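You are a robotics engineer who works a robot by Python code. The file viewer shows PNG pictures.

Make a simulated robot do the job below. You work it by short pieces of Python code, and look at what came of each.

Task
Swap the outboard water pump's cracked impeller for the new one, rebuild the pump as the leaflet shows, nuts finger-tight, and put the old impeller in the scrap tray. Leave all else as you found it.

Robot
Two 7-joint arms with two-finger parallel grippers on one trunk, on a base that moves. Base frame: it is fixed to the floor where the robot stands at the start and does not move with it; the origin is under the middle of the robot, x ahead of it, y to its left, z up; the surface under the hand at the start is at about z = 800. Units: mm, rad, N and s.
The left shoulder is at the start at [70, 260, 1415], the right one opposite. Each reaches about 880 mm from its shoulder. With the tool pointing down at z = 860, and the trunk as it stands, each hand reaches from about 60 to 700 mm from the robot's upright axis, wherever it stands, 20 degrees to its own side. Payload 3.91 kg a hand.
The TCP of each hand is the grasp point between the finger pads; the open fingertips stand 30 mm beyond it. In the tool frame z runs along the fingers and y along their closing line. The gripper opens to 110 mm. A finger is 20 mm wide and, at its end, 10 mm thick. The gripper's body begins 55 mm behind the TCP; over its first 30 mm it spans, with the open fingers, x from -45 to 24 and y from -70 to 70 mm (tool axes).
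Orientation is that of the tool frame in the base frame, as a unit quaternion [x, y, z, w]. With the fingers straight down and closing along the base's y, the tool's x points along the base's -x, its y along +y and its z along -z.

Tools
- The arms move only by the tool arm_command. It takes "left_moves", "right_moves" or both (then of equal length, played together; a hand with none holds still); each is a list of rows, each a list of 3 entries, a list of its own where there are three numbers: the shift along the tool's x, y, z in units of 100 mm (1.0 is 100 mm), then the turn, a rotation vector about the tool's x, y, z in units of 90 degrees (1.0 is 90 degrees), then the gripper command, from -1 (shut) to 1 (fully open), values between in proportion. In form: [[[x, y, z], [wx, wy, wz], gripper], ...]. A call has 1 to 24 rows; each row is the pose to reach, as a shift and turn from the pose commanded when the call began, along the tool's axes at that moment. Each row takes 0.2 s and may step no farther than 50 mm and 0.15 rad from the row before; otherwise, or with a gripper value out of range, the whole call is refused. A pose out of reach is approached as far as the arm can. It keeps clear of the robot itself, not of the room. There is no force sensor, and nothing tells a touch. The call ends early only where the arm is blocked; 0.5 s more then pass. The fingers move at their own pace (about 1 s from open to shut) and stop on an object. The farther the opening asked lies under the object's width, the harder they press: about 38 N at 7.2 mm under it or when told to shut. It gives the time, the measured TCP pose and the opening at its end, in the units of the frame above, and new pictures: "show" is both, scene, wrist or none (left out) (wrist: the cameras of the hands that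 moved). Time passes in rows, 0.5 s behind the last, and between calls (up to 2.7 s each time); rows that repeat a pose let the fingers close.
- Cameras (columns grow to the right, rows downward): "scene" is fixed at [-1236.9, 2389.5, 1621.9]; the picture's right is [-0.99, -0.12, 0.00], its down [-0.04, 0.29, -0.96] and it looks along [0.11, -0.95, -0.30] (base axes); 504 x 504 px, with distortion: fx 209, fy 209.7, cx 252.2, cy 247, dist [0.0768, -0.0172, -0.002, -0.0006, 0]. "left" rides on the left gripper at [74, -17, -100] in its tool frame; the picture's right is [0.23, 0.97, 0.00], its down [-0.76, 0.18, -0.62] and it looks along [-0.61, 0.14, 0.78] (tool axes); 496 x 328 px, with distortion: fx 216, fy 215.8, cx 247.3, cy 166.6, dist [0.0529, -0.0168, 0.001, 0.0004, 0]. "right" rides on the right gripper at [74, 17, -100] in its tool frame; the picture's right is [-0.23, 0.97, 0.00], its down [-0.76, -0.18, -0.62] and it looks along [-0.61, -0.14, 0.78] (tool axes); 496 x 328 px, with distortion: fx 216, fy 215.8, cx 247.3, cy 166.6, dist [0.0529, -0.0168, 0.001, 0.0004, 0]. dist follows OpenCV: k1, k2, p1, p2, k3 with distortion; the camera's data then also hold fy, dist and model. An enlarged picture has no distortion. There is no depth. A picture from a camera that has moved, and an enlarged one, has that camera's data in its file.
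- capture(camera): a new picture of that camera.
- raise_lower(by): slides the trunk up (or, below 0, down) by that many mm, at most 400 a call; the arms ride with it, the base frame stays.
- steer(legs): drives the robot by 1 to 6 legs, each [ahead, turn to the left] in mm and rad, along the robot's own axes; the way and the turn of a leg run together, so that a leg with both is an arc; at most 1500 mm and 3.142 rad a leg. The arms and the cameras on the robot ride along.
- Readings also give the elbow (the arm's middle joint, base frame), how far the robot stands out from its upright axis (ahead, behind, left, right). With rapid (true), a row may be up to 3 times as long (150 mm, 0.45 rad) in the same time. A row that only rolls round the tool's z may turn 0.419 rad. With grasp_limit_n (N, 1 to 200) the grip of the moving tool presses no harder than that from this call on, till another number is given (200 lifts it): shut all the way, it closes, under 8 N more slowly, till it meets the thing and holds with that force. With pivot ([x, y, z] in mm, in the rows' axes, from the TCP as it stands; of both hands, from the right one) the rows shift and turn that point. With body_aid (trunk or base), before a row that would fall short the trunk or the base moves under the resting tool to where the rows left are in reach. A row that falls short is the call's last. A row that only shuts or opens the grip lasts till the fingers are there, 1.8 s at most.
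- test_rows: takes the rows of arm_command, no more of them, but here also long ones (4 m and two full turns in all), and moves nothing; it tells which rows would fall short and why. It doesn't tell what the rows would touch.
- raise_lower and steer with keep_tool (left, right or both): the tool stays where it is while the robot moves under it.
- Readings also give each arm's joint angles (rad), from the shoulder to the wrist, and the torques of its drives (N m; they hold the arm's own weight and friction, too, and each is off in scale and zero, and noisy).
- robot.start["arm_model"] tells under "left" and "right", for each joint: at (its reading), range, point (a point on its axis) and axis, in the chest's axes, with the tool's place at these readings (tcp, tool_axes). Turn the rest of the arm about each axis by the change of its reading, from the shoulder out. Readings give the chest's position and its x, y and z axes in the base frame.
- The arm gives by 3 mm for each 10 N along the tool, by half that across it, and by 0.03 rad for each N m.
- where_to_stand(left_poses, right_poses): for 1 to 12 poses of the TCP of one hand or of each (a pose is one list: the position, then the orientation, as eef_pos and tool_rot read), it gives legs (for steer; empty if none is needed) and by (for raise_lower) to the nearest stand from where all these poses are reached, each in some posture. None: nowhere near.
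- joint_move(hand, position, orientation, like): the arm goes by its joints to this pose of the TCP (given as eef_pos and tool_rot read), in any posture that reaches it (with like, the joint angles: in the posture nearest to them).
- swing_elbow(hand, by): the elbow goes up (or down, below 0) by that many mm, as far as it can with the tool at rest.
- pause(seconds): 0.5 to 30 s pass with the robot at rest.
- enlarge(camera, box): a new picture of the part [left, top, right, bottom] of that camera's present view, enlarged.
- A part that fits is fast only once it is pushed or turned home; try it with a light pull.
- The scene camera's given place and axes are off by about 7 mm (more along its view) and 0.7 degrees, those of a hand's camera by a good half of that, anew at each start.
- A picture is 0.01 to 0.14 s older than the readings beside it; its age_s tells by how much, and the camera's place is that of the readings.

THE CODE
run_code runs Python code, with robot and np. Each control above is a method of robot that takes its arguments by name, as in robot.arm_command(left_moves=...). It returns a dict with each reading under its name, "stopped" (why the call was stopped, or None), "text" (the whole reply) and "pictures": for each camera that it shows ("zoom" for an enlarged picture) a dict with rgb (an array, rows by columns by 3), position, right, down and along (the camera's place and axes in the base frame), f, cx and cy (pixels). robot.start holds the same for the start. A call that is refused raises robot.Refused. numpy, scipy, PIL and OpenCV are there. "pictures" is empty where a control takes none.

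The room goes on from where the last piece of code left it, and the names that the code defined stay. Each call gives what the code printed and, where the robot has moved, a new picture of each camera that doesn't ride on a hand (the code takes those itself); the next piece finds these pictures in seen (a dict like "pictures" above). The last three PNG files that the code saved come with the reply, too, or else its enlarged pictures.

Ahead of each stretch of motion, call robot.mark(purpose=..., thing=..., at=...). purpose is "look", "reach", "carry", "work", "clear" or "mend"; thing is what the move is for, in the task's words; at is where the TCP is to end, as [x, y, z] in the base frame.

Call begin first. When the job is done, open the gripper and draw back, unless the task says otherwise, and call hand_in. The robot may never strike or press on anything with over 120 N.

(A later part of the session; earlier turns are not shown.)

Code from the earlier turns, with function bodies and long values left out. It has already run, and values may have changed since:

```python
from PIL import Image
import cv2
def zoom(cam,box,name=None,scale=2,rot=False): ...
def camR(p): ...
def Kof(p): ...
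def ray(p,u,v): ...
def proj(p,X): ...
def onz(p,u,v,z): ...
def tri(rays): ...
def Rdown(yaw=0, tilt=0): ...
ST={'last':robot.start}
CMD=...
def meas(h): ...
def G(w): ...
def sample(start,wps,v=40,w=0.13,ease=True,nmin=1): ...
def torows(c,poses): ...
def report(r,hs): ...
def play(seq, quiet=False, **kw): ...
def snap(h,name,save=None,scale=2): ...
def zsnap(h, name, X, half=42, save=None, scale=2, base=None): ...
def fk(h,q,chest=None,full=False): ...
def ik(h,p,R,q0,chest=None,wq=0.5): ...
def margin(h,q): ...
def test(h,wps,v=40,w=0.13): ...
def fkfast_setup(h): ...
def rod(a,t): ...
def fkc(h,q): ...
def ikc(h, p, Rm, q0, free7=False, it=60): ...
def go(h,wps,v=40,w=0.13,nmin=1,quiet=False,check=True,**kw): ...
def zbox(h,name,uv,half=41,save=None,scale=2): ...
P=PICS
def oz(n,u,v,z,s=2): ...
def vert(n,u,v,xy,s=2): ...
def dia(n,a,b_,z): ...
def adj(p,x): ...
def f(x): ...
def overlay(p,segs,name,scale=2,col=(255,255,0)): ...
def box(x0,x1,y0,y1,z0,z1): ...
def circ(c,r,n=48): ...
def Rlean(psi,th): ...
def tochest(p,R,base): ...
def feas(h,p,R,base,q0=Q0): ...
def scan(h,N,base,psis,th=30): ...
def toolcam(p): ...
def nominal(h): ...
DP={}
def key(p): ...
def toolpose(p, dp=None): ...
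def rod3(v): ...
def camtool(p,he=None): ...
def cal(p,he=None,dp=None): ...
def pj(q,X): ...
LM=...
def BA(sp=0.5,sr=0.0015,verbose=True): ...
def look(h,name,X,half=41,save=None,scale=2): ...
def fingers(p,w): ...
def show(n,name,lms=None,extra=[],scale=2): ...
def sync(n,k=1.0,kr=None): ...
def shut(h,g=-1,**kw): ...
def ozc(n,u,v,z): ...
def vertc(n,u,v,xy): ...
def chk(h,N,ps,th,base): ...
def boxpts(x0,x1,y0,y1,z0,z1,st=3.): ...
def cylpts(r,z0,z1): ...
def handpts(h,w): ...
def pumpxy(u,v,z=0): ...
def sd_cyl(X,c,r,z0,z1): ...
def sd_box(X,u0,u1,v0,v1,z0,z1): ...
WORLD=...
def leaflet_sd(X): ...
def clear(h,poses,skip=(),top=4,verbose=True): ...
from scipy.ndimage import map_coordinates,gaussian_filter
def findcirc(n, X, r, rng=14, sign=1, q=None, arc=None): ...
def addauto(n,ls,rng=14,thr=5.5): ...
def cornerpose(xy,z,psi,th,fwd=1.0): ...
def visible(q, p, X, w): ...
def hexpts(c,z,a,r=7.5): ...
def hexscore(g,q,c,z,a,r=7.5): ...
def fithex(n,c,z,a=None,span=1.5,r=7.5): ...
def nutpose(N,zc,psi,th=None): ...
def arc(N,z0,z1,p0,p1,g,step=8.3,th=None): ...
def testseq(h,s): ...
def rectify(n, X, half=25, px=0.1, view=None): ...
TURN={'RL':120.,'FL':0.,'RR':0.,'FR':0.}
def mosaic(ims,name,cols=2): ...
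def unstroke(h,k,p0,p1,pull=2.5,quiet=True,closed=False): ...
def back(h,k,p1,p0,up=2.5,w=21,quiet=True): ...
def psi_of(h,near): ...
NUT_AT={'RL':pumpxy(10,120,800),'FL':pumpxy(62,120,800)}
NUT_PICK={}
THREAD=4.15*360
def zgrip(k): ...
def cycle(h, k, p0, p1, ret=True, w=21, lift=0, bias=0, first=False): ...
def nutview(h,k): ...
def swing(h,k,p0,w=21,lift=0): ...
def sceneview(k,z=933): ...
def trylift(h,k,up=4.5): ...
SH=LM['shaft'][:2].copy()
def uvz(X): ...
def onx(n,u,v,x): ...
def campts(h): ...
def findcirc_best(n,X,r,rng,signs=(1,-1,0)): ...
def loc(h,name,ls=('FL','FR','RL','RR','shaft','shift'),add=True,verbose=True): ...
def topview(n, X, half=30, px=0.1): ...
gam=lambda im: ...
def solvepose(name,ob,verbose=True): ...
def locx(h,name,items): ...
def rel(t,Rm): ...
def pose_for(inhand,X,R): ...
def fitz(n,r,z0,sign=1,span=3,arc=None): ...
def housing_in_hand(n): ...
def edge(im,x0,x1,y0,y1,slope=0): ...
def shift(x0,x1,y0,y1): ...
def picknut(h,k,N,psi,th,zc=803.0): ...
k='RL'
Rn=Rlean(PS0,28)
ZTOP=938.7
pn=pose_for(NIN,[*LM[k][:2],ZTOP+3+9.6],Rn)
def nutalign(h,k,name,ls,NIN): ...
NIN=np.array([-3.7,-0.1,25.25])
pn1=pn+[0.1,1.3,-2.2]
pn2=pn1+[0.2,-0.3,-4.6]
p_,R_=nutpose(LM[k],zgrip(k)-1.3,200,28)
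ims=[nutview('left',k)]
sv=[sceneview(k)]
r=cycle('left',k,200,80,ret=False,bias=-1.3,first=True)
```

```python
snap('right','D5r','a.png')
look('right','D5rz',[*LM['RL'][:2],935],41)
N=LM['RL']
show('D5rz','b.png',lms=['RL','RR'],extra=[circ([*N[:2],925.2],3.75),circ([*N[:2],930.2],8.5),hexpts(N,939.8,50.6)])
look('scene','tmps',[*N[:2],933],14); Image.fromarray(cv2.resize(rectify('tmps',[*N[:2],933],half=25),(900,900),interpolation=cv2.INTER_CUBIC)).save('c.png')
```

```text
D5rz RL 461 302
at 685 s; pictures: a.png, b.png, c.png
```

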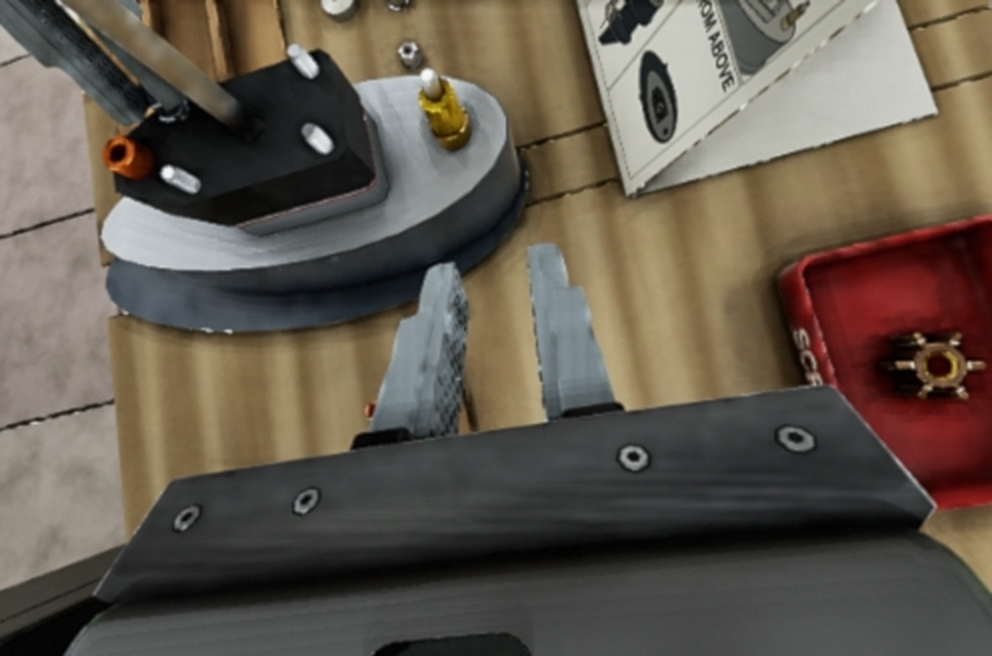

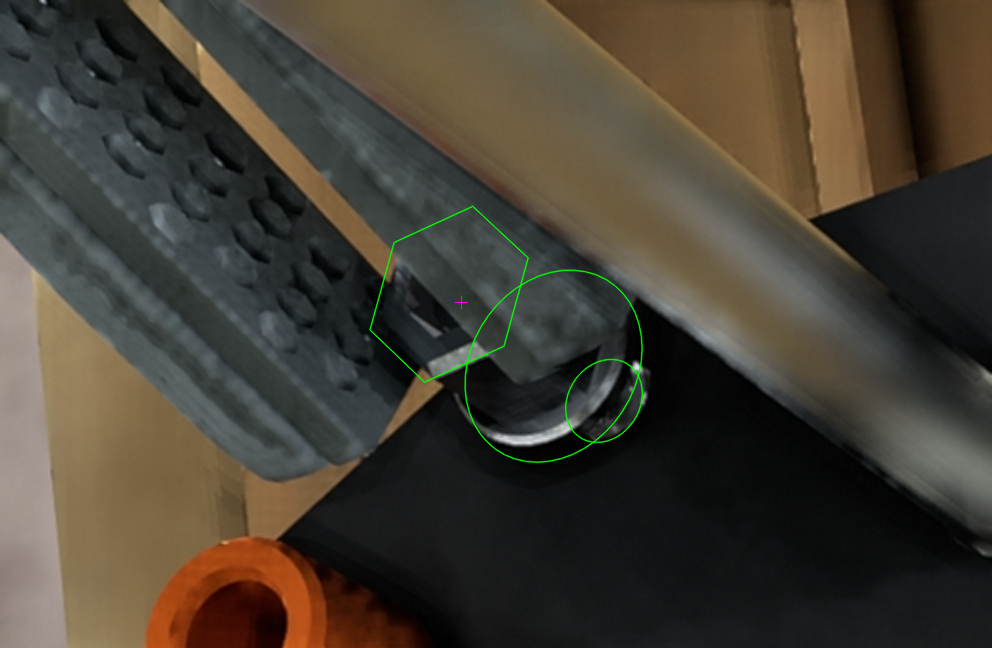

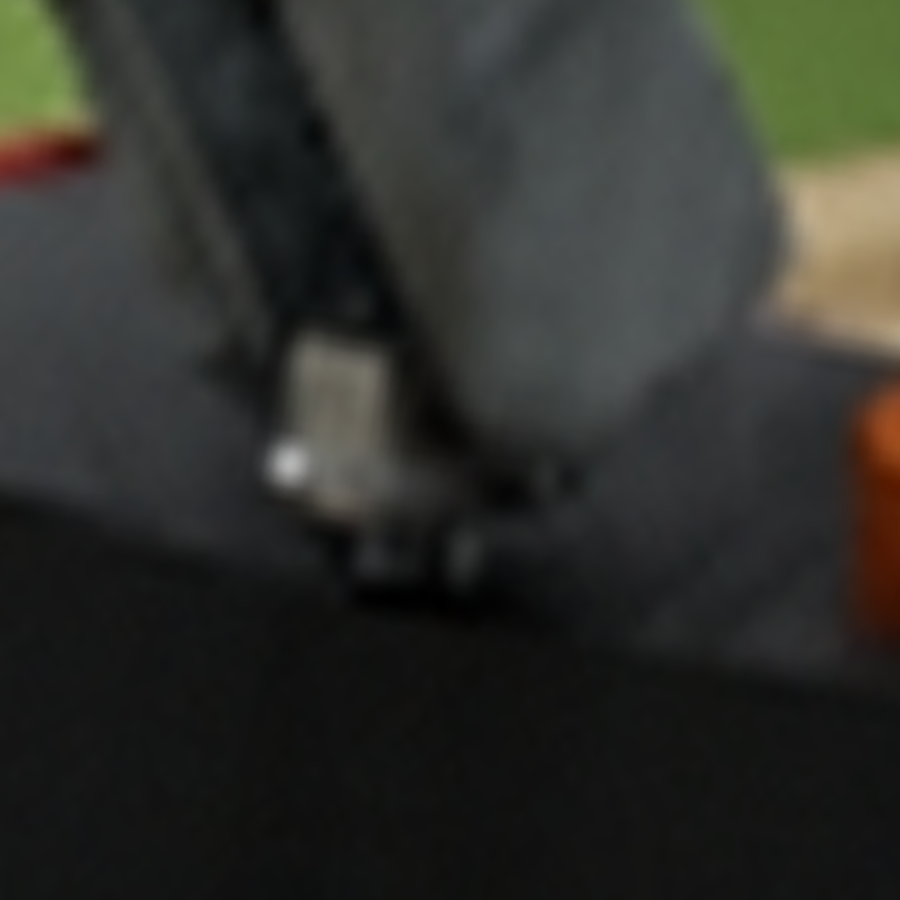

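```python
t,Rm=loc('right','D5R',ls=('FL','FR','RR','shift'))
RDP=DP[key(P['D5R'])].copy()
def flangez(k,name='tmpf',h='right',z0=None,save=None,rr=8.5):
    N=LM[k]; look(h,name,[*N[:2],932],41); q=cal(name,None,RDP); g=gaussian_filter(P[name]['rgb'].astype(float).mean(2),0.6)
    d=q['position']-N; az=np.arctan2(d[1],d[0]); A_=az+np.radians(np.linspace(-50,50,41))
    zs=np.arange(922,938,0.05); 
    W_=np.stack([np.broadcast_to(N[0]+rr*np.cos(A_),(len(zs),41)),np.broadcast_to(N[1]+rr*np.sin(A_),(len(zs),41)),np.broadcast_to(zs[:,None],(len(zs),41))],-1)
    uv=proj(q,W_.reshape(-1,3))-0.25
    im=np.stack([map_coordinates(P[name]['rgb'][...,c].astype(float),[uv[:,1],uv[:,0]],order=1).reshape(len(zs),41) for c in range(3)],-1)
    prof=np.sqrt(im.mean(2)).mean(1); dz=gaussian_filter(np.gradient(prof),2)
    i=int(dz.argmax())
    pic=cv2.resize(im[::-1].astype(np.uint8),(240,480)); pic=(255*(pic/255)**0.6).astype(np.uint8)
    for zz in range(923,938): y=int((938-zz)*30); cv2.line(pic,(0,y),(12,y),(255,255,0),1); cv2.putText(pic,str(zz%100),(14,y+4),0,.4,(255,255,0),1)
    cv2.putText(pic,'%.2f t'%(TURN[k]/360),(150,16),0,.55,(0,255,0),1)
    return zs[i],pic
z_,pic0=flangez(k); print('held',z_)
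r=swing('left',k,200,w=20,lift=2.5); print(r['stopped'],r['left_joint torques'],r['left_grip_width'])
z_,pic1=flangez(k); print('released',z_)
Image.fromarray(cv2.resize(P['tmpf']['rgb'],None,fx=2,fy=2)).save('b.png')
mosaic([pic0,pic1],'c.png'); Image.fromarray(nutview('left',k)).save('a.png')
```

```text
loc D5R ['FL', 'FR', 'RR', 'shift'] res [ 0.32  0.01  0.19 -0.02 -0.79  0.76  0.26 -0.28] corr [-0.19 -0.46  0.14] vs cmd [-0.69 -0.26  0.4 ] [ 0.29 -0.31 -0.07]
held 931.7999999999911
None [19.35, -2.07, 6.26, 2.01, -0.24, -0.52, 0.07] 20.0
released 926.7999999999956
RL turns 3.82 t 688.6 hex 50.7 s 6.5 nut in tool [-4.68 -1.48 26.62] w 20.0 err [-0.72 -1.7   1.19]
at 689 s; pictures: scene, b.png, c.png, a.png
```

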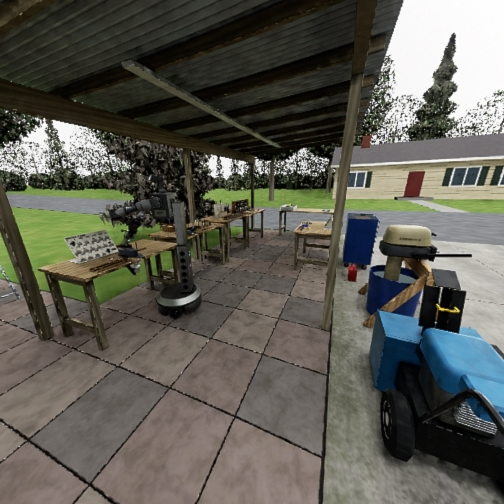

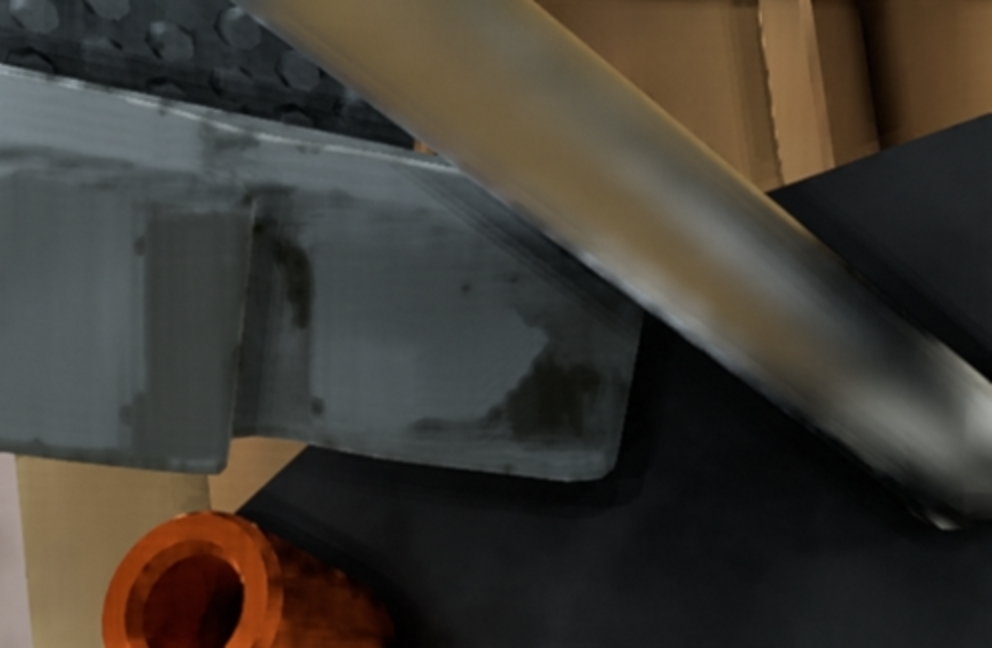

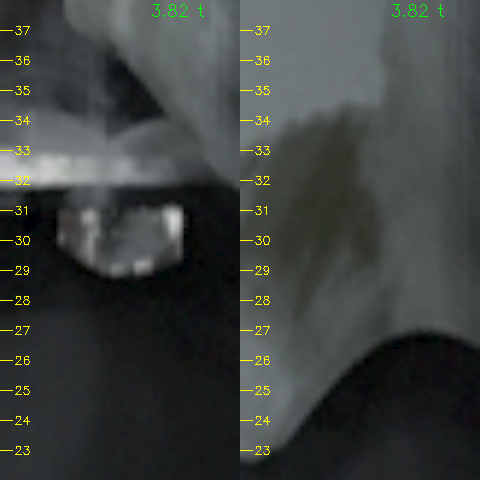

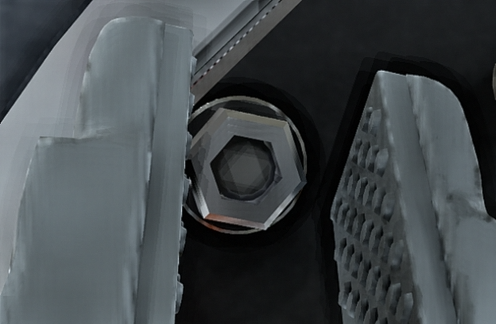

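```python
r=cycle('left',k,200,80,ret=False,bias=0); print(r['stopped'],r['left_joint torques'],r['left_grip_width'])
z_,pic1=flangez(k); print('held',z_)
Image.fromarray(cv2.resize(P['tmpf']['rgb'],None,fx=2,fy=2)).save('b.png')
mosaic([pic0,pic1],'c.png'); Image.fromarray(nutview('left',k)).save('a.png')
```

```text
None [21.09, -1.24, 6.38, 0.83, 0.8, 0.14, -0.1] 11.9
held 929.699999999993
RL turns 3.48 t 692.3 hex 49.9 s 4.7 nut in tool [-4.58  0.87 25.52] w 11.9 err [-0.96  0.4   0.18]
at 692 s; pictures: scene, b.png, c.png, a.png
```

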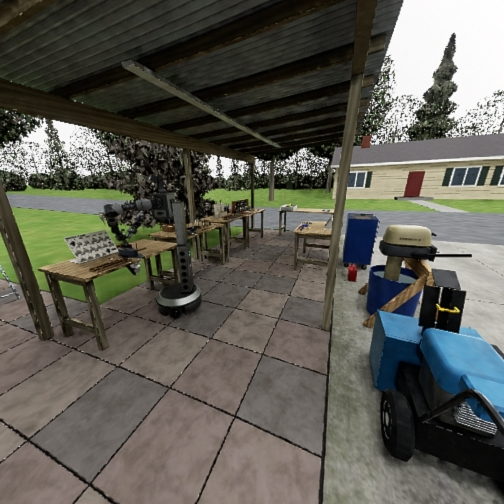

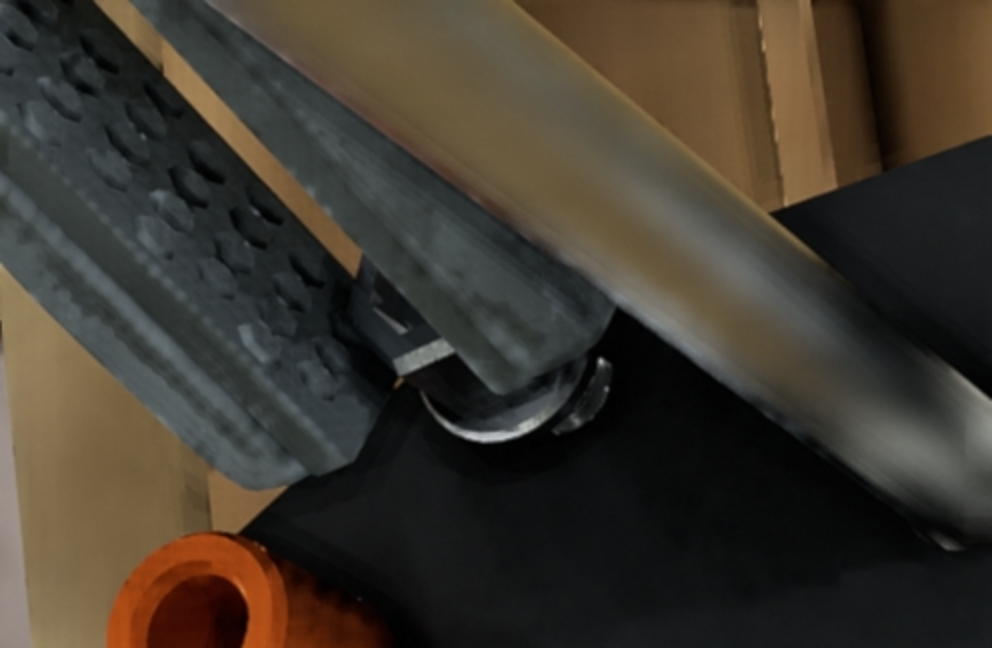

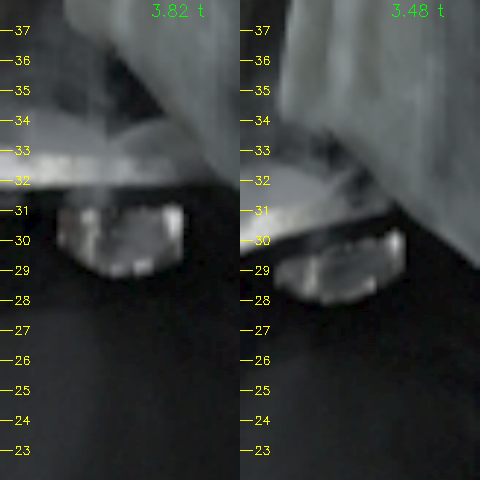

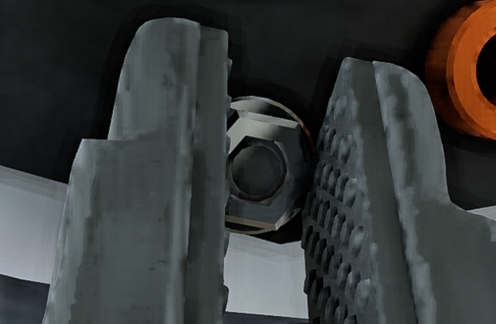

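```python
FQ={}
def setside(k,h='right',ls=('FL','FR','RR','RL','shift')):
    loc(h,'tmpL',ls=ls,add=False); b0=P['tmpL']; uv=proj(cal(b0),[*LM[k][:2],931])[0]
    zbox(h,'tmpf',uv,41); FQ[k]=(h,uv,cal('tmpf',None,DP[key(b0)]))
def flangez(k,rr=8.5,span=60):
    h,uv0,q=FQ[k]; N=LM[k]; zbox(h,'tmpf',uv0,41)
    d=q['position']-N; az=np.arctan2(d[1],d[0]); A_=az+np.radians(np.linspace(-span,span,61))
    zs=np.arange(922,938,0.05); 
    W_=np.stack([np.broadcast_to(N[0]+rr*np.cos(A_),(len(zs),61)),np.broadcast_to(N[1]+rr*np.sin(A_),(len(zs),61)),np.broadcast_to(zs[:,None],(len(zs),61))],-1)
    uv=proj(q,W_.reshape(-1,3))-0.25
    im=np.stack([map_coordinates(P['tmpf']['rgb'][...,c].astype(float),[uv[:,1],uv[:,0]],order=1).reshape(len(zs),61) for c in range(3)],-1)
    pic=cv2.resize(im[::-1].astype(np.uint8),(200,480)); pic=(255*(pic/255)**0.6).astype(np.uint8)
    for zz in range(923,938): y=int((938-zz)*30); cv2.line(pic,(0,y),(12,y),(255,255,0),1); cv2.putText(pic,str(zz%100),(14,y+4),0,.4,(255,255,0),1)
    cv2.putText(pic,'%.2f t'%(TURN[k]/360),(120,16),0,.55,(0,255,0),1)
    return pic
setside('RL',ls=('FL','FR','RR','shift')); d=FQ['RL'][2]['position']-LM['RL']; print('tan elev',d[2]/np.hypot(d[0],d[1]))
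THREAD=5.3*360; TURN[k]=4.0*360
pics=[flangez(k)]
r=swing('left',k,200,w=20,lift=2.5)
for i in range(6):
    last=(i%3==2)
    r=cycle('left',k,200,80,ret=not last,w=20,lift=2.5)
    if r['stopped']: break
    if last:
        pics.append(flangez(k)); im=nutview('left',k); print(r['left_joint torques'])
        if i<5: r=swing('left',k,200,w=20,lift=2.5)
mosaic(pics,'c.png',cols=len(pics)); Image.fromarray(im).save('a.png')
```

```text
loc tmpL ['FL', 'FR', 'RR', 'shift'] res [-0.02 -0.06  0.36 -0.22  0.16  0.84 -0.4  -1.27] corr [0.49 0.55 0.45] vs cmd [-0.44  0.28  0.25] [ 0.22 -0.25 -0.1 ]
tan elev 0.7319841429000408
RL turns 3.00 t 714.9 hex 48.6 s 4.5 nut in tool [-4.24  0.78 26.89] w 12.0 err [0.83 1.53 1.21]
[21.08, -2.5, 7.92, 0.88, 1.6, 0.39, -0.01]
RL turns 2.00 t 737.3 hex 51.3 s 4.4 nut in tool [-4.61  0.85 25.33] w 12.1 err [-0.76  0.25  0.03]
[21.68, -1.02, 6.94, 1.25, 0.62, 0.59, 0.0]
at 737 s; pictures: scene, c.png, a.png
```

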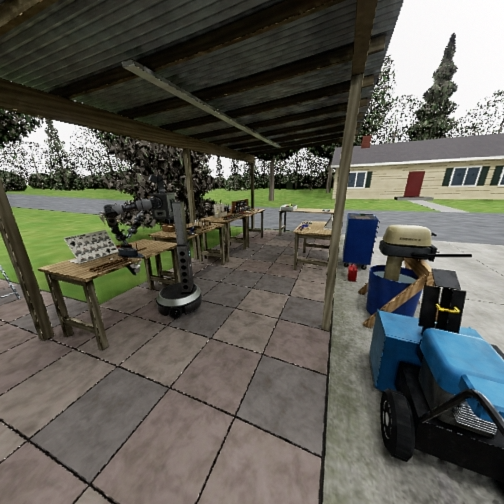

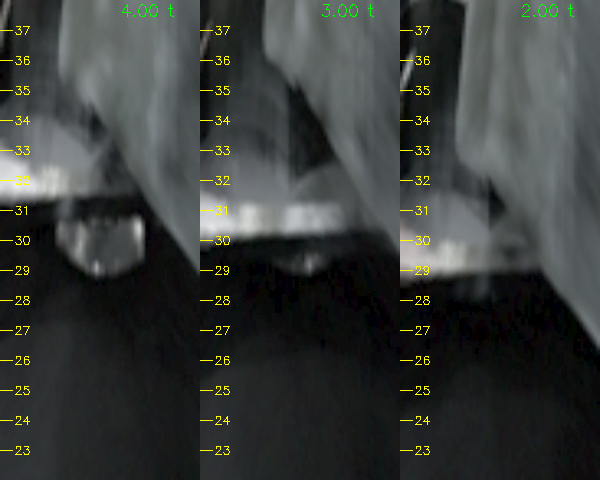

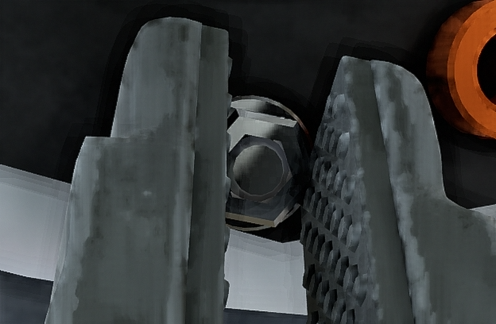

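```python
r=swing('left',k,200,w=20,lift=2.5)
for i in range(5):
    last=(i==4)
    r=cycle('left',k,200,80,ret=not last,w=20,lift=2.5)
    if r['stopped']: break
pics.append(flangez(k)); im=nutview('left',k); print(r['left_joint torques'])
mosaic(pics,'c.png',cols=len(pics)); Image.fromarray(im).save('a.png')
```

```text
RL turns 0.33 t 774.9 hex 19.6 s 5.2 nut in tool [-4.72 -0.18 26.52] w 13.7 err [0.2  0.93 1.14]
[20.67, -1.02, 6.84, 0.64, 0.72, 0.17, -0.13]
at 775 s; pictures: scene, c.png, a.png
```

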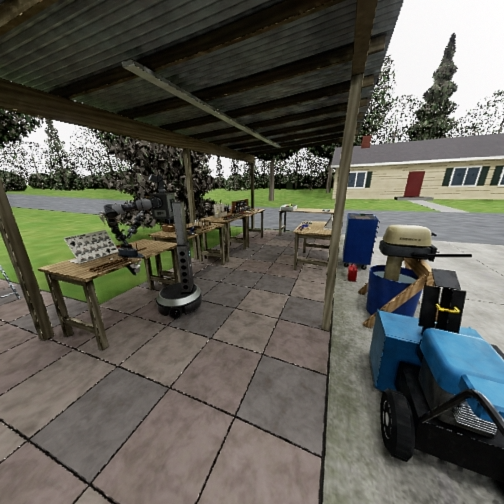

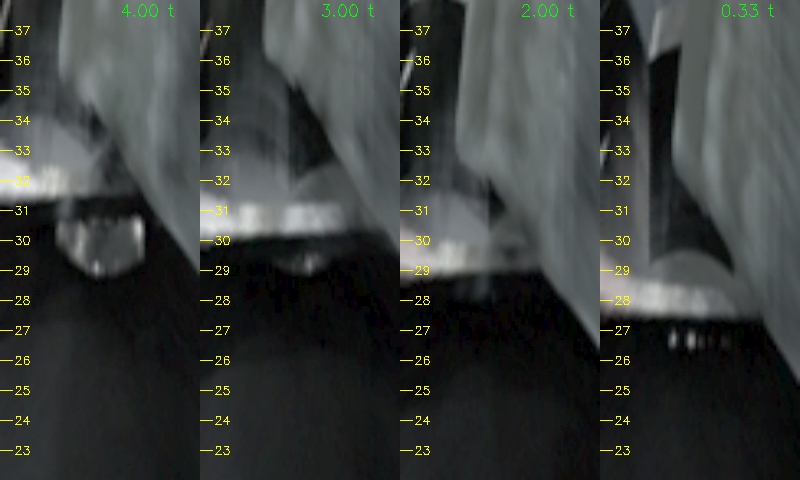

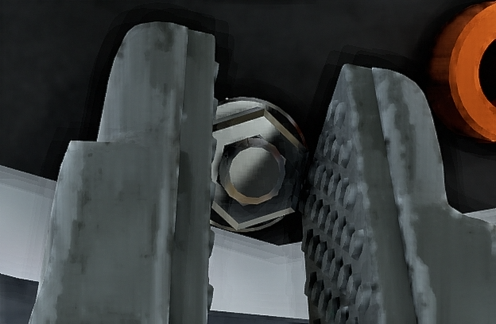

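```python
N=LM['RL']
look('scene','D6s',[*N[:2],933],14)
names=[n for n in ['SZ2','E3s','F1s','G1s','Is','K1s','L1s','N1s'] if n in P]
ims=[]
for n in names+['D6s']:
    if 'hand' not in P[n]: P[n]['hand']='scene'
    im=cv2.resize(rectify(n,[*N[:2],930],half=18),(330,330),interpolation=cv2.INTER_CUBIC); im=(255*(im/255)**0.7).astype(np.uint8)
    for zz in (925,930,935,940): y=int((948-zz)/36*330); cv2.line(im,(0,y),(40,y),(255,255,0),1); cv2.line(im,(290,y),(330,y),(255,255,0),1)
    cv2.putText(im,n,(4,16),0,.55,(0,255,0),1); ims.append(im)
mosaic(ims,'c.png',cols=3)
q=FQ['RL'][2]; im=cv2.resize(P['tmpf']['rgb'],None,fx=2,fy=2,interpolation=cv2.INTER_CUBIC); im=(255*(im/255)**0.6).astype(np.uint8); Image.fromarray(im).save('a.png')
for sg in [hexpts(N,934.8,19.6),circ([*N[:2],925.2],8.5),circ(N,3.0)]:
    cv2.polylines(im,[np.round(proj(q,np.array(sg))*2*8).astype(np.int32)],False,(0,255,0),1,cv2.LINE_AA,3)
Image.fromarray(im).save('b.png')
```

```text
at 775 s; pictures: c.png, a.png, b.png
```

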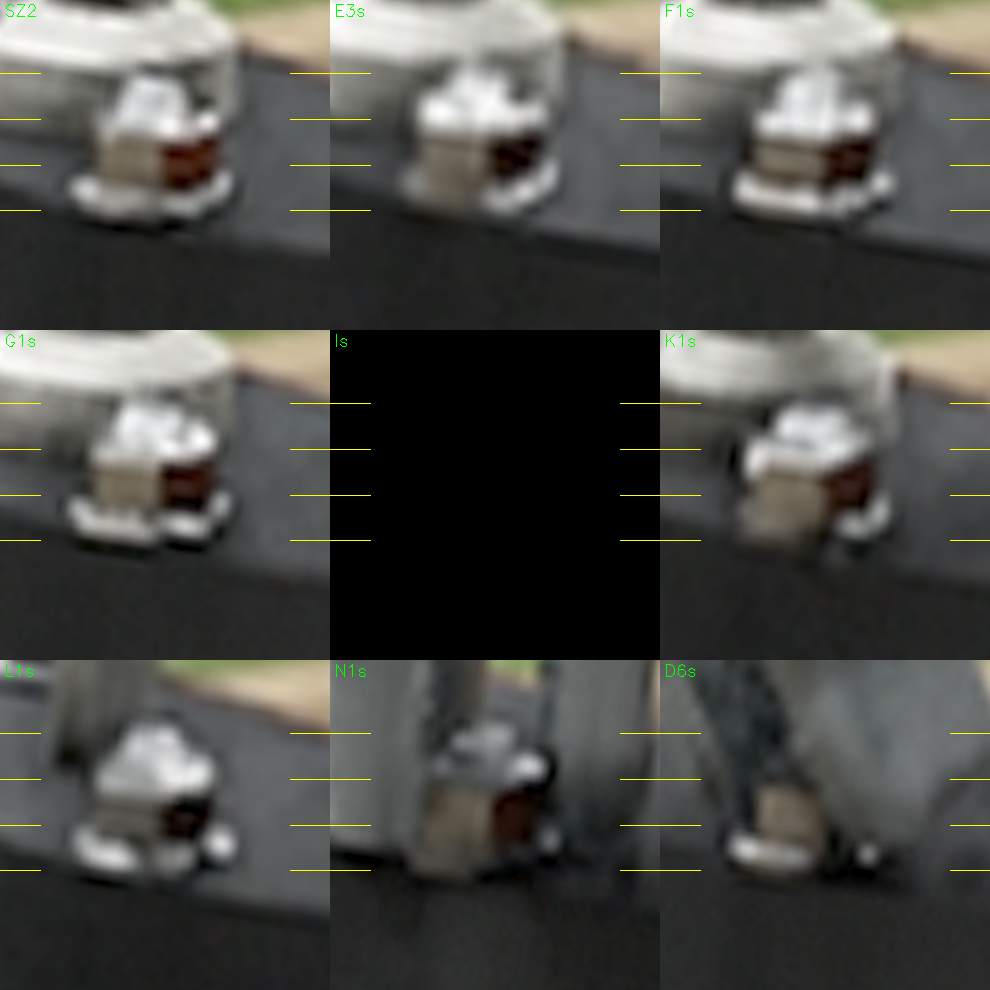

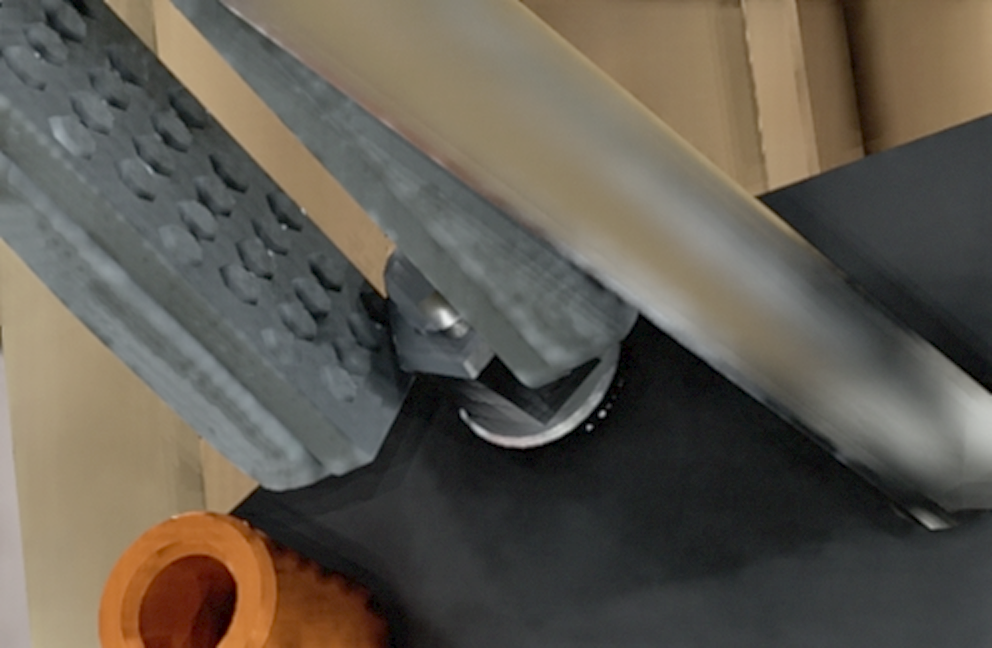

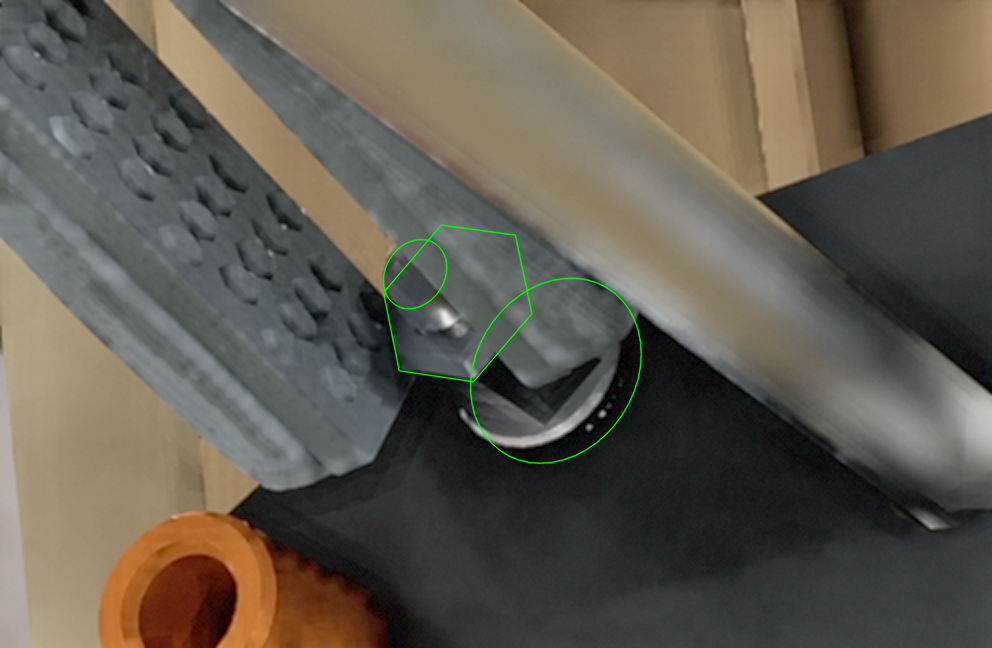

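```python
TURN[k]=0.3*360
r=swing('left',k,110,w=20,lift=1.0); ims=[nutview('left',k)]
r=shut('left'); print(r['left_joint torques'])
z=zgrip(k)
r=play({'left':arc(LM[k],z,z,110,96,-1,3.5,28)},quiet=True); print(r['left_joint torques']); ims.append(nutview('left',k))
r=play({'left':arc(LM[k],z,z,96,84,-1,3.0,28)},quiet=True); print(r['left_joint torques']); ims.append(nutview('left',k))
pics.append(flangez(k)); mosaic(pics,'c.png',cols=len(pics)); mosaic(ims,'a.png',cols=3)
```

```text
RL turns 0.30 t 776.9 hex 21.0 s 5.8 nut in tool [-4.35 -0.51 26.47] w 19.9 err [-1.08  0.33  0.93]
left t 777.7 pos [493.  234.2 961.1] err [-0.24  0.89  1.44] roterr(deg,world) [ 0.07  0.12 -0.05] w 11.9 q [1.367, 0.543, -2.101, 1.744, -0.494, -0.115, -1.943]
[18.07, -0.95, 6.44, 2.53, 0.71, 0.36, 0.06]
[20.4, -1.5, 7.12, 2.52, 0.77, 0.7, -0.32]
RL turns 0.30 t 779.0 hex 17.9 s 4.5 nut in tool [-5.08  0.44 25.76] w 12.7 err [-0.14  0.8   0.63]
[20.22, -1.43, 6.32, 1.68, 0.61, 0.23, -0.23]
RL turns 0.30 t 780.1 hex 18.7 s 4.9 nut in tool [-4.67  0.62 25.68] w 13.5 err [-0.09  0.78  0.35]
at 780 s; pictures: scene, c.png, a.png
```

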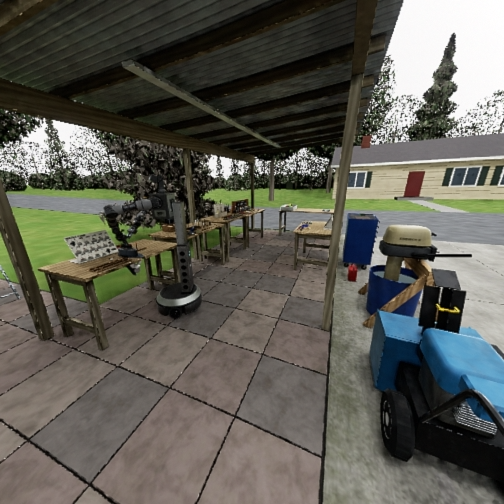

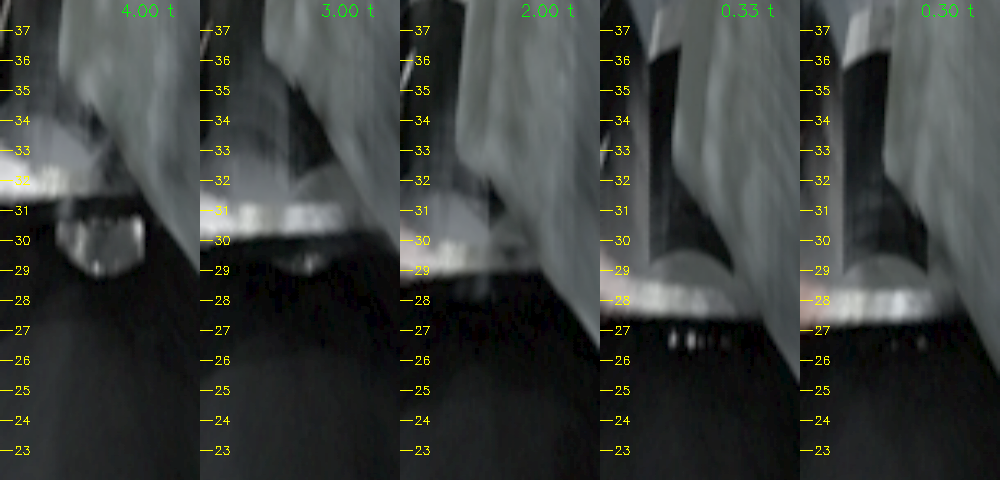

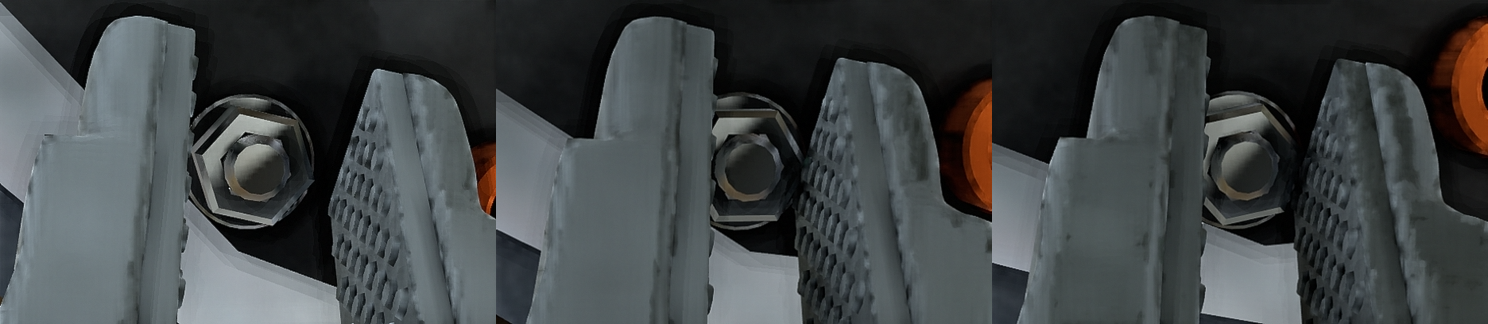

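```python
WORLD['onRL']=('c',LM['RL'][:2],8.5,925,935); ST['held_left']=0
c0=CMD['left']; pk,Rk,psk=NUT_PICK['FL']; axk=Rk.apply([0,0,1.])
wl=[(c0[0]+[0,3,17],c0[1],G(22),10),(np.array([520,275,985.]),Rlean(96,30),G(22),30),(np.array([590,318,925.]),Rk,G(22),40),(pk-22*axk,Rk,G(22),25)]
sl=sample([c0[0],c0[1],G(20)],wl,v=12); clear('left',sl[1:],top=6)
pkr,Rkr,_=NUT_PICK['FR']; axr=Rkr.apply([0,0,1.])
wr=[(pkr+[0,-8,80],Rkr,G(22),30),(pkr-22*axr,Rkr,G(22),20)]
sr=sample(CMD['right'],wr); clear('right',sample(CMD['right'],wr,v=8),top=6)
print(testseq('left',sl),testseq('right',sr))
```

```text
clear left [('onRL', (8.8, 'tip', 0)), ('RL', (9.1, 'tip', 0)), ('grom', (10.2, 'tip', 0)), ('shaft', (11.1, 'tip', 0)), ('nFL', (15.3, 'tip', 8)), ('housing', (17.9, 'tip', 0))]
clear right [('nFR', (15.5, 'tip', 6)), ('tube', (15.7, 'body', 6)), ('table', (21.9, 'tip', 6)), ('hboard', (47.7, 'tip', 6)), ('plate', (53.6, 'tip', 6)), ('case', (68.4, 'tip', 3))]
every row is in reach every row is in reach
at 780 s; pictures: scene
```

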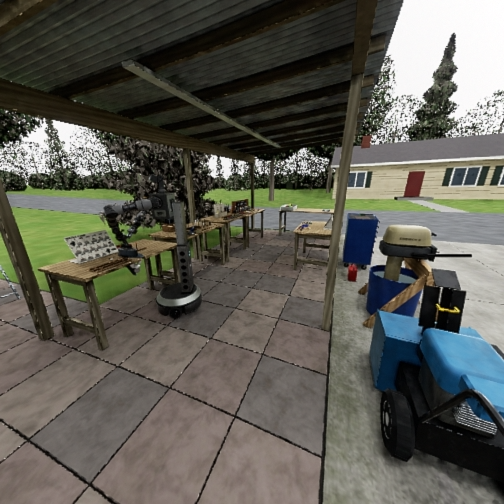

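```python
def fine(start,wps,v=5): return sample(start,[w[:3] for w in wps],v=v,w=0.04)
m1=clear('left',fine([c0[0],c0[1],G(20)],wl),top=5,skip=('RL','onRL')); m2=clear('right',fine(CMD['right'],wr),top=4)
if min(m1,m2)>0.3:
    robot.mark(purpose='clear',thing='nut',at=[float(x) for x in wl[0][0]])
    r=shut('left',G(20))
    robot.mark(purpose='reach',thing='nut',at=[float(x) for x in pkr])
    sl=sample(CMD['left'],wl); sr=sample(CMD['right'],wr,nmin=len(sl))
    r=play({'left':sl,'right':sr})
    look('right','E0',[*NUT_AT['FR'][:2],809.6],41)
    oR=fithex('E0',NUT_AT['FR'],809.6,span=3); print(oR, toolpose(P['E0'])[0]-CMD['right'][0])
    show('E0','a.png',lms=[],extra=[hexpts(oR[2],809.6,oR[1])])
    look('scene','E0s',[*SH[:2],930],20,'c.png')
```

```text
clear left [('grom', (1.4, 'tip', 0)), ('housing', (5.7, 'tip', 0)), ('shaft', (9.9, 'tip', 0)), ('nFL', (15.3, 'tip', 48)), ('RR', (21.6, 'tip', 0))]
clear right [('nFR', (15.5, 'tip', 27)), ('tube', (15.7, 'body', 27)), ('table', (21.9, 'tip', 27)), ('hboard', (47.7, 'tip', 27))]
left t 780.9 pos [495.7 233.8 960.6] err [-1.14  0.05  0.94] roterr(deg,world) [-0.19  0.09  0.3 ] w 19.3 q [1.428, 0.445, -2.178, 1.58, -0.548, 0.208, -2.32]
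left t 783.4 pos [608.5 318.4 855. ] err [0.53 0.83 2.74] roterr(deg,world) [ 0.23  0.17 -0.04] w 21.6 q [1.119, 0.335, -2.08, 0.803, -0.34, 0.463, -2.189]
right t 783.4 pos [604.4  25.9 854.2] err [0.08 2.37 1.74] roterr(deg,world) [ 0.12  0.16 -0.08] w 22.1 q [1.115, 0.37, -2.124, 1.347, -0.185, -0.264, -1.656]
(np.float64(6.620521867567526), np.float64(35.62355439396557), array([613.49,  45.29, 809.6 ])) [-0.66  1.22  0.69]
at 783 s; pictures: scene, a.png, c.png
```

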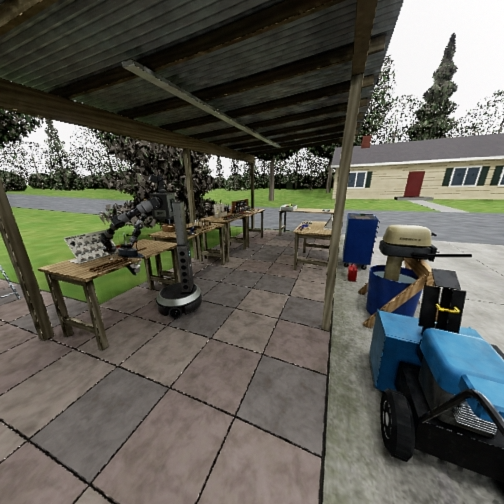

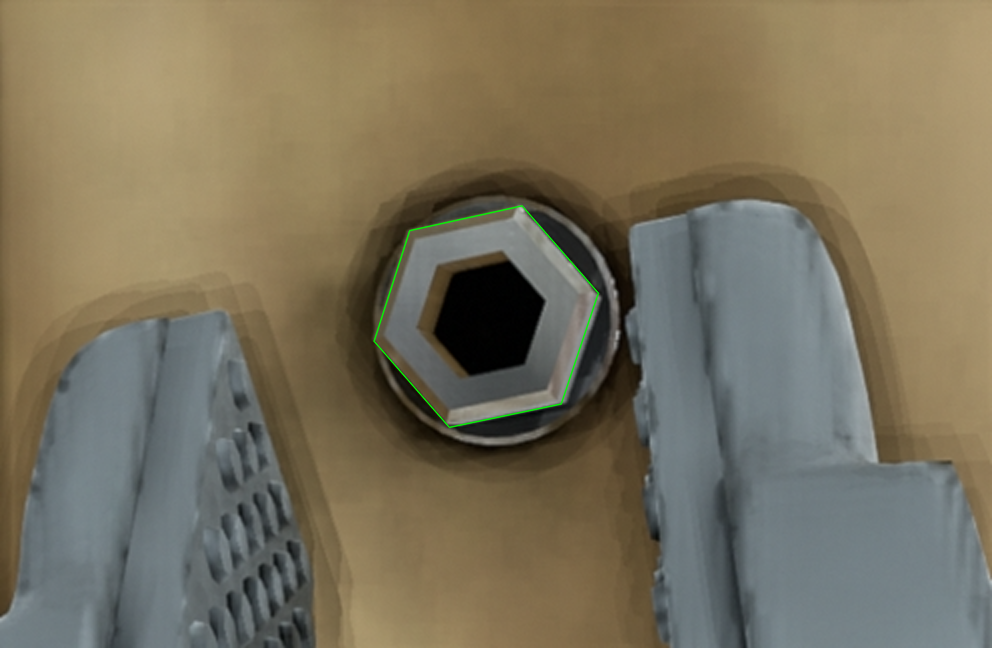

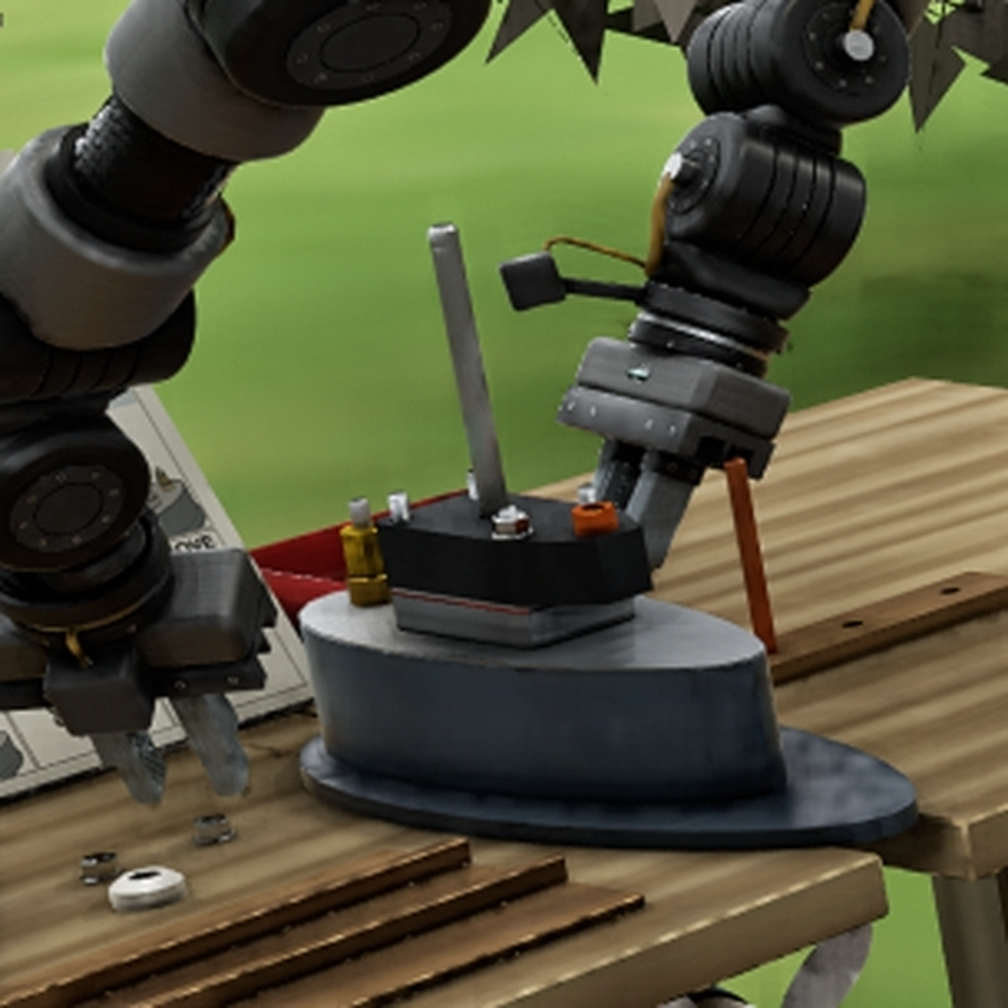

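```python
k='FR'; h='right'
NIN,NUP=picknut(h,k,oR[2],-114.4,33); print(NIN,NUP)
w_=ST['last'][h+'_grip_width']; assert 11.3<w_<12.6
WORLD.pop('nFR',None); ST['held_right']=12
Rn=Rlean(-70,33); pn=pose_for(NIN,[*LM[k][:2],ZTOP+2.5+9.6],Rn); c0=CMD[h]
wp=[(c0[0]+[2,0,30],c0[1],-1,20),(np.array([605,75,950.]),Rlean(-100,33),-1,40),(pn+[10,-25,20],Rlean(-76,33),-1,25),(pn+[0,0,7],Rn,-1,10),(pn,Rn,-1,1.6)]
m=clear(h,fine(c0,wp)[4:],top=6); print(pn)
if m>2:
    robot.mark(purpose='carry',thing='nut',at=[float(x) for x in pn])
    r=go(h,wp)
    e_,o=nutalign(h,k,'E2n',('FL','RR','shift'),NIN)
```

```text
right t 785.3 pos [608.6  35.7 835.4] err [-0.44  0.21  1.79] roterr(deg,world) [ 0.14  0.1  -0.16] w 11.8 q [1.077, 0.319, -2.124, 1.236, -0.169, -0.211, -1.674]
hex (np.float64(4.50280128612908), np.float64(36.37105033580629), array([613.7 ,  46.47, 809.6 ])) tool err [-0.45 -0.07  0.75] corner z 803.7558076028791
[-3.3   0.09 27.39] [ 0.55 -0.   -0.84]
clear right [('FR', (7.2, 'tip', 45)), ('tube', (16.6, 'body', 0)), ('shaft', (18.2, 'tip', 44)), ('housing', (19.8, 'tip', 45)), ('FL', (24.5, 'tip', 45)), ('table', (25.3, 'tip', 0))]
[559.15 157.2  975.57]
right t 788.8 pos [560.3 156.9 976.5] err [ 1.15 -0.3   0.93] roterr(deg,world) [ 0.1  -0.01 -0.14] w 11.8 q [1.415, 0.103, -2.161, 1.325, -0.414, 0.222, -1.946]
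loc E2n ['FL', 'RR', 'shift'] res [-0.57 -0.62 -0.44  0.8   0.83 -0.12] corr [-0.23 -0.01  0.55] vs cmd [ 0.46 -0.27  0.6 ] [ 0.33  0.01 -0.14]
in hand [-3.25 -0.96 27.42] hex 23.8 s 4.3 nut-stud [-0.53 -0.42] bottom over stud top 3.1633717085192075 tq [25.76, 0.59, 10.25]
at 789 s; pictures: scene, a.png
```

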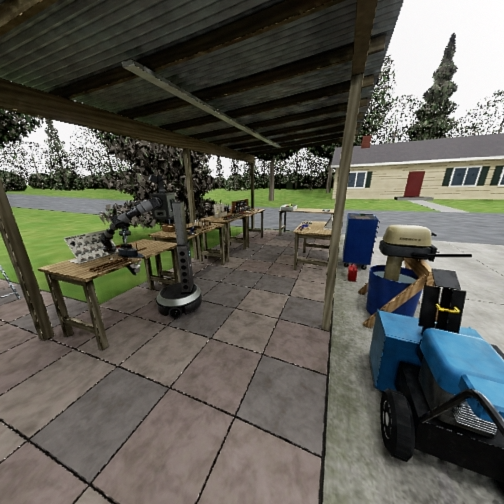

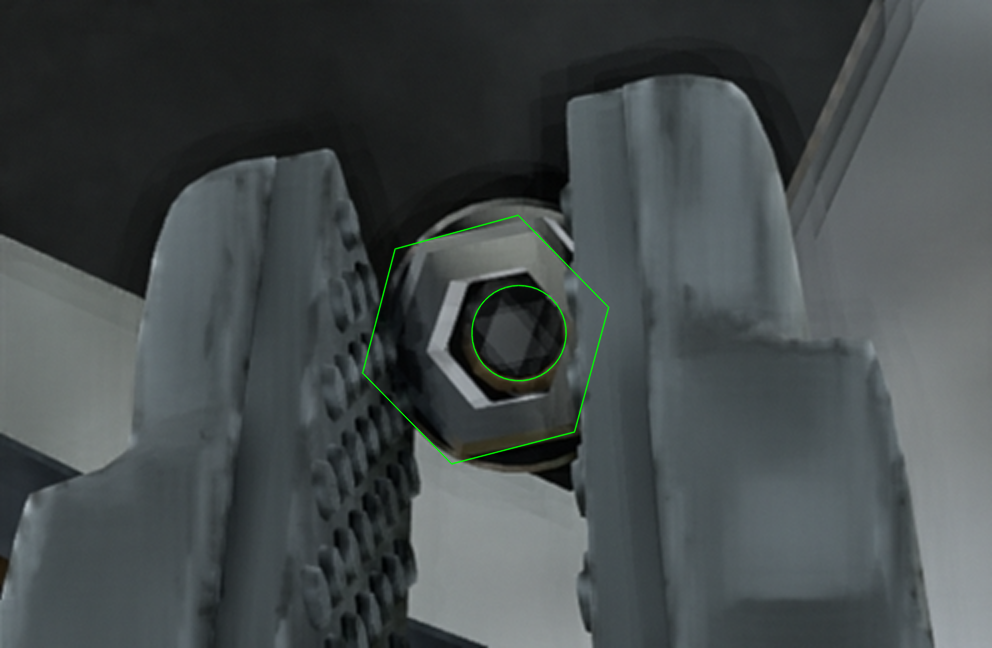

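```python
NIN=np.array([-3.28,-0.05,27.4])
def nutalign(h,k,name,ls,NIN):
    t,Rm=loc(h,name,ls=ls)
    look(h,name+'z',[*LM[k][:2],ZTOP+8],41)
    X=t+Rm@NIN; o=fithex(name+'z',X,X[2],span=0.3); print('fit in hand',Rm.T@(o[2]-t),'hex',round(o[1],1),'s',round(o[0],1),'nut-stud',(X-LM[k])[:2],'bottom over stud top',X[2]-9.6-ZTOP,'tq',ST['last'][h+'_joint torques'][:3])
    a_=np.degrees(np.arctan2(Rm[1,1],Rm[0,1]))
    show(name+'z','a.png',lms=[],extra=[hexpts(X,X[2],a_),circ(LM[k],3.0)])
    return np.r_[(X-LM[k])[:2],0],o
pn2=pn+[-0.25,0.1,-6.0]
r=go(h,[(pn+[-0.25,0.1,-1],Rn,-1,1.0),(pn2,Rn,-1,1.2)])
e_,o=nutalign(h,k,'E3n',('FL','RR','shift'),NIN)
```

```text
right t 791.0 pos [559.  158.5 970.4] err [0.1  1.2  0.83] roterr(deg,world) [ 0.03  0.08 -0.18] w 11.8 q [1.405, 0.096, -2.164, 1.307, -0.412, 0.223, -1.951]
loc E3n ['FL', 'RR', 'shift'] res [-0.69 -0.02 -0.2   0.37  1.05  0.03] corr [ 0.21 -0.41  0.39] vs cmd [0.18 0.66 0.87] [ 0.08  0.06 -0.11]
fit in hand [-3.27  0.25 27.41] hex 19.6 s 4.3 nut-stud [-0.22  0.78] bottom over stud top -2.6070812461327932 tq [25.41, -1.34, 10.87]
at 791 s; pictures: scene, a.png
```

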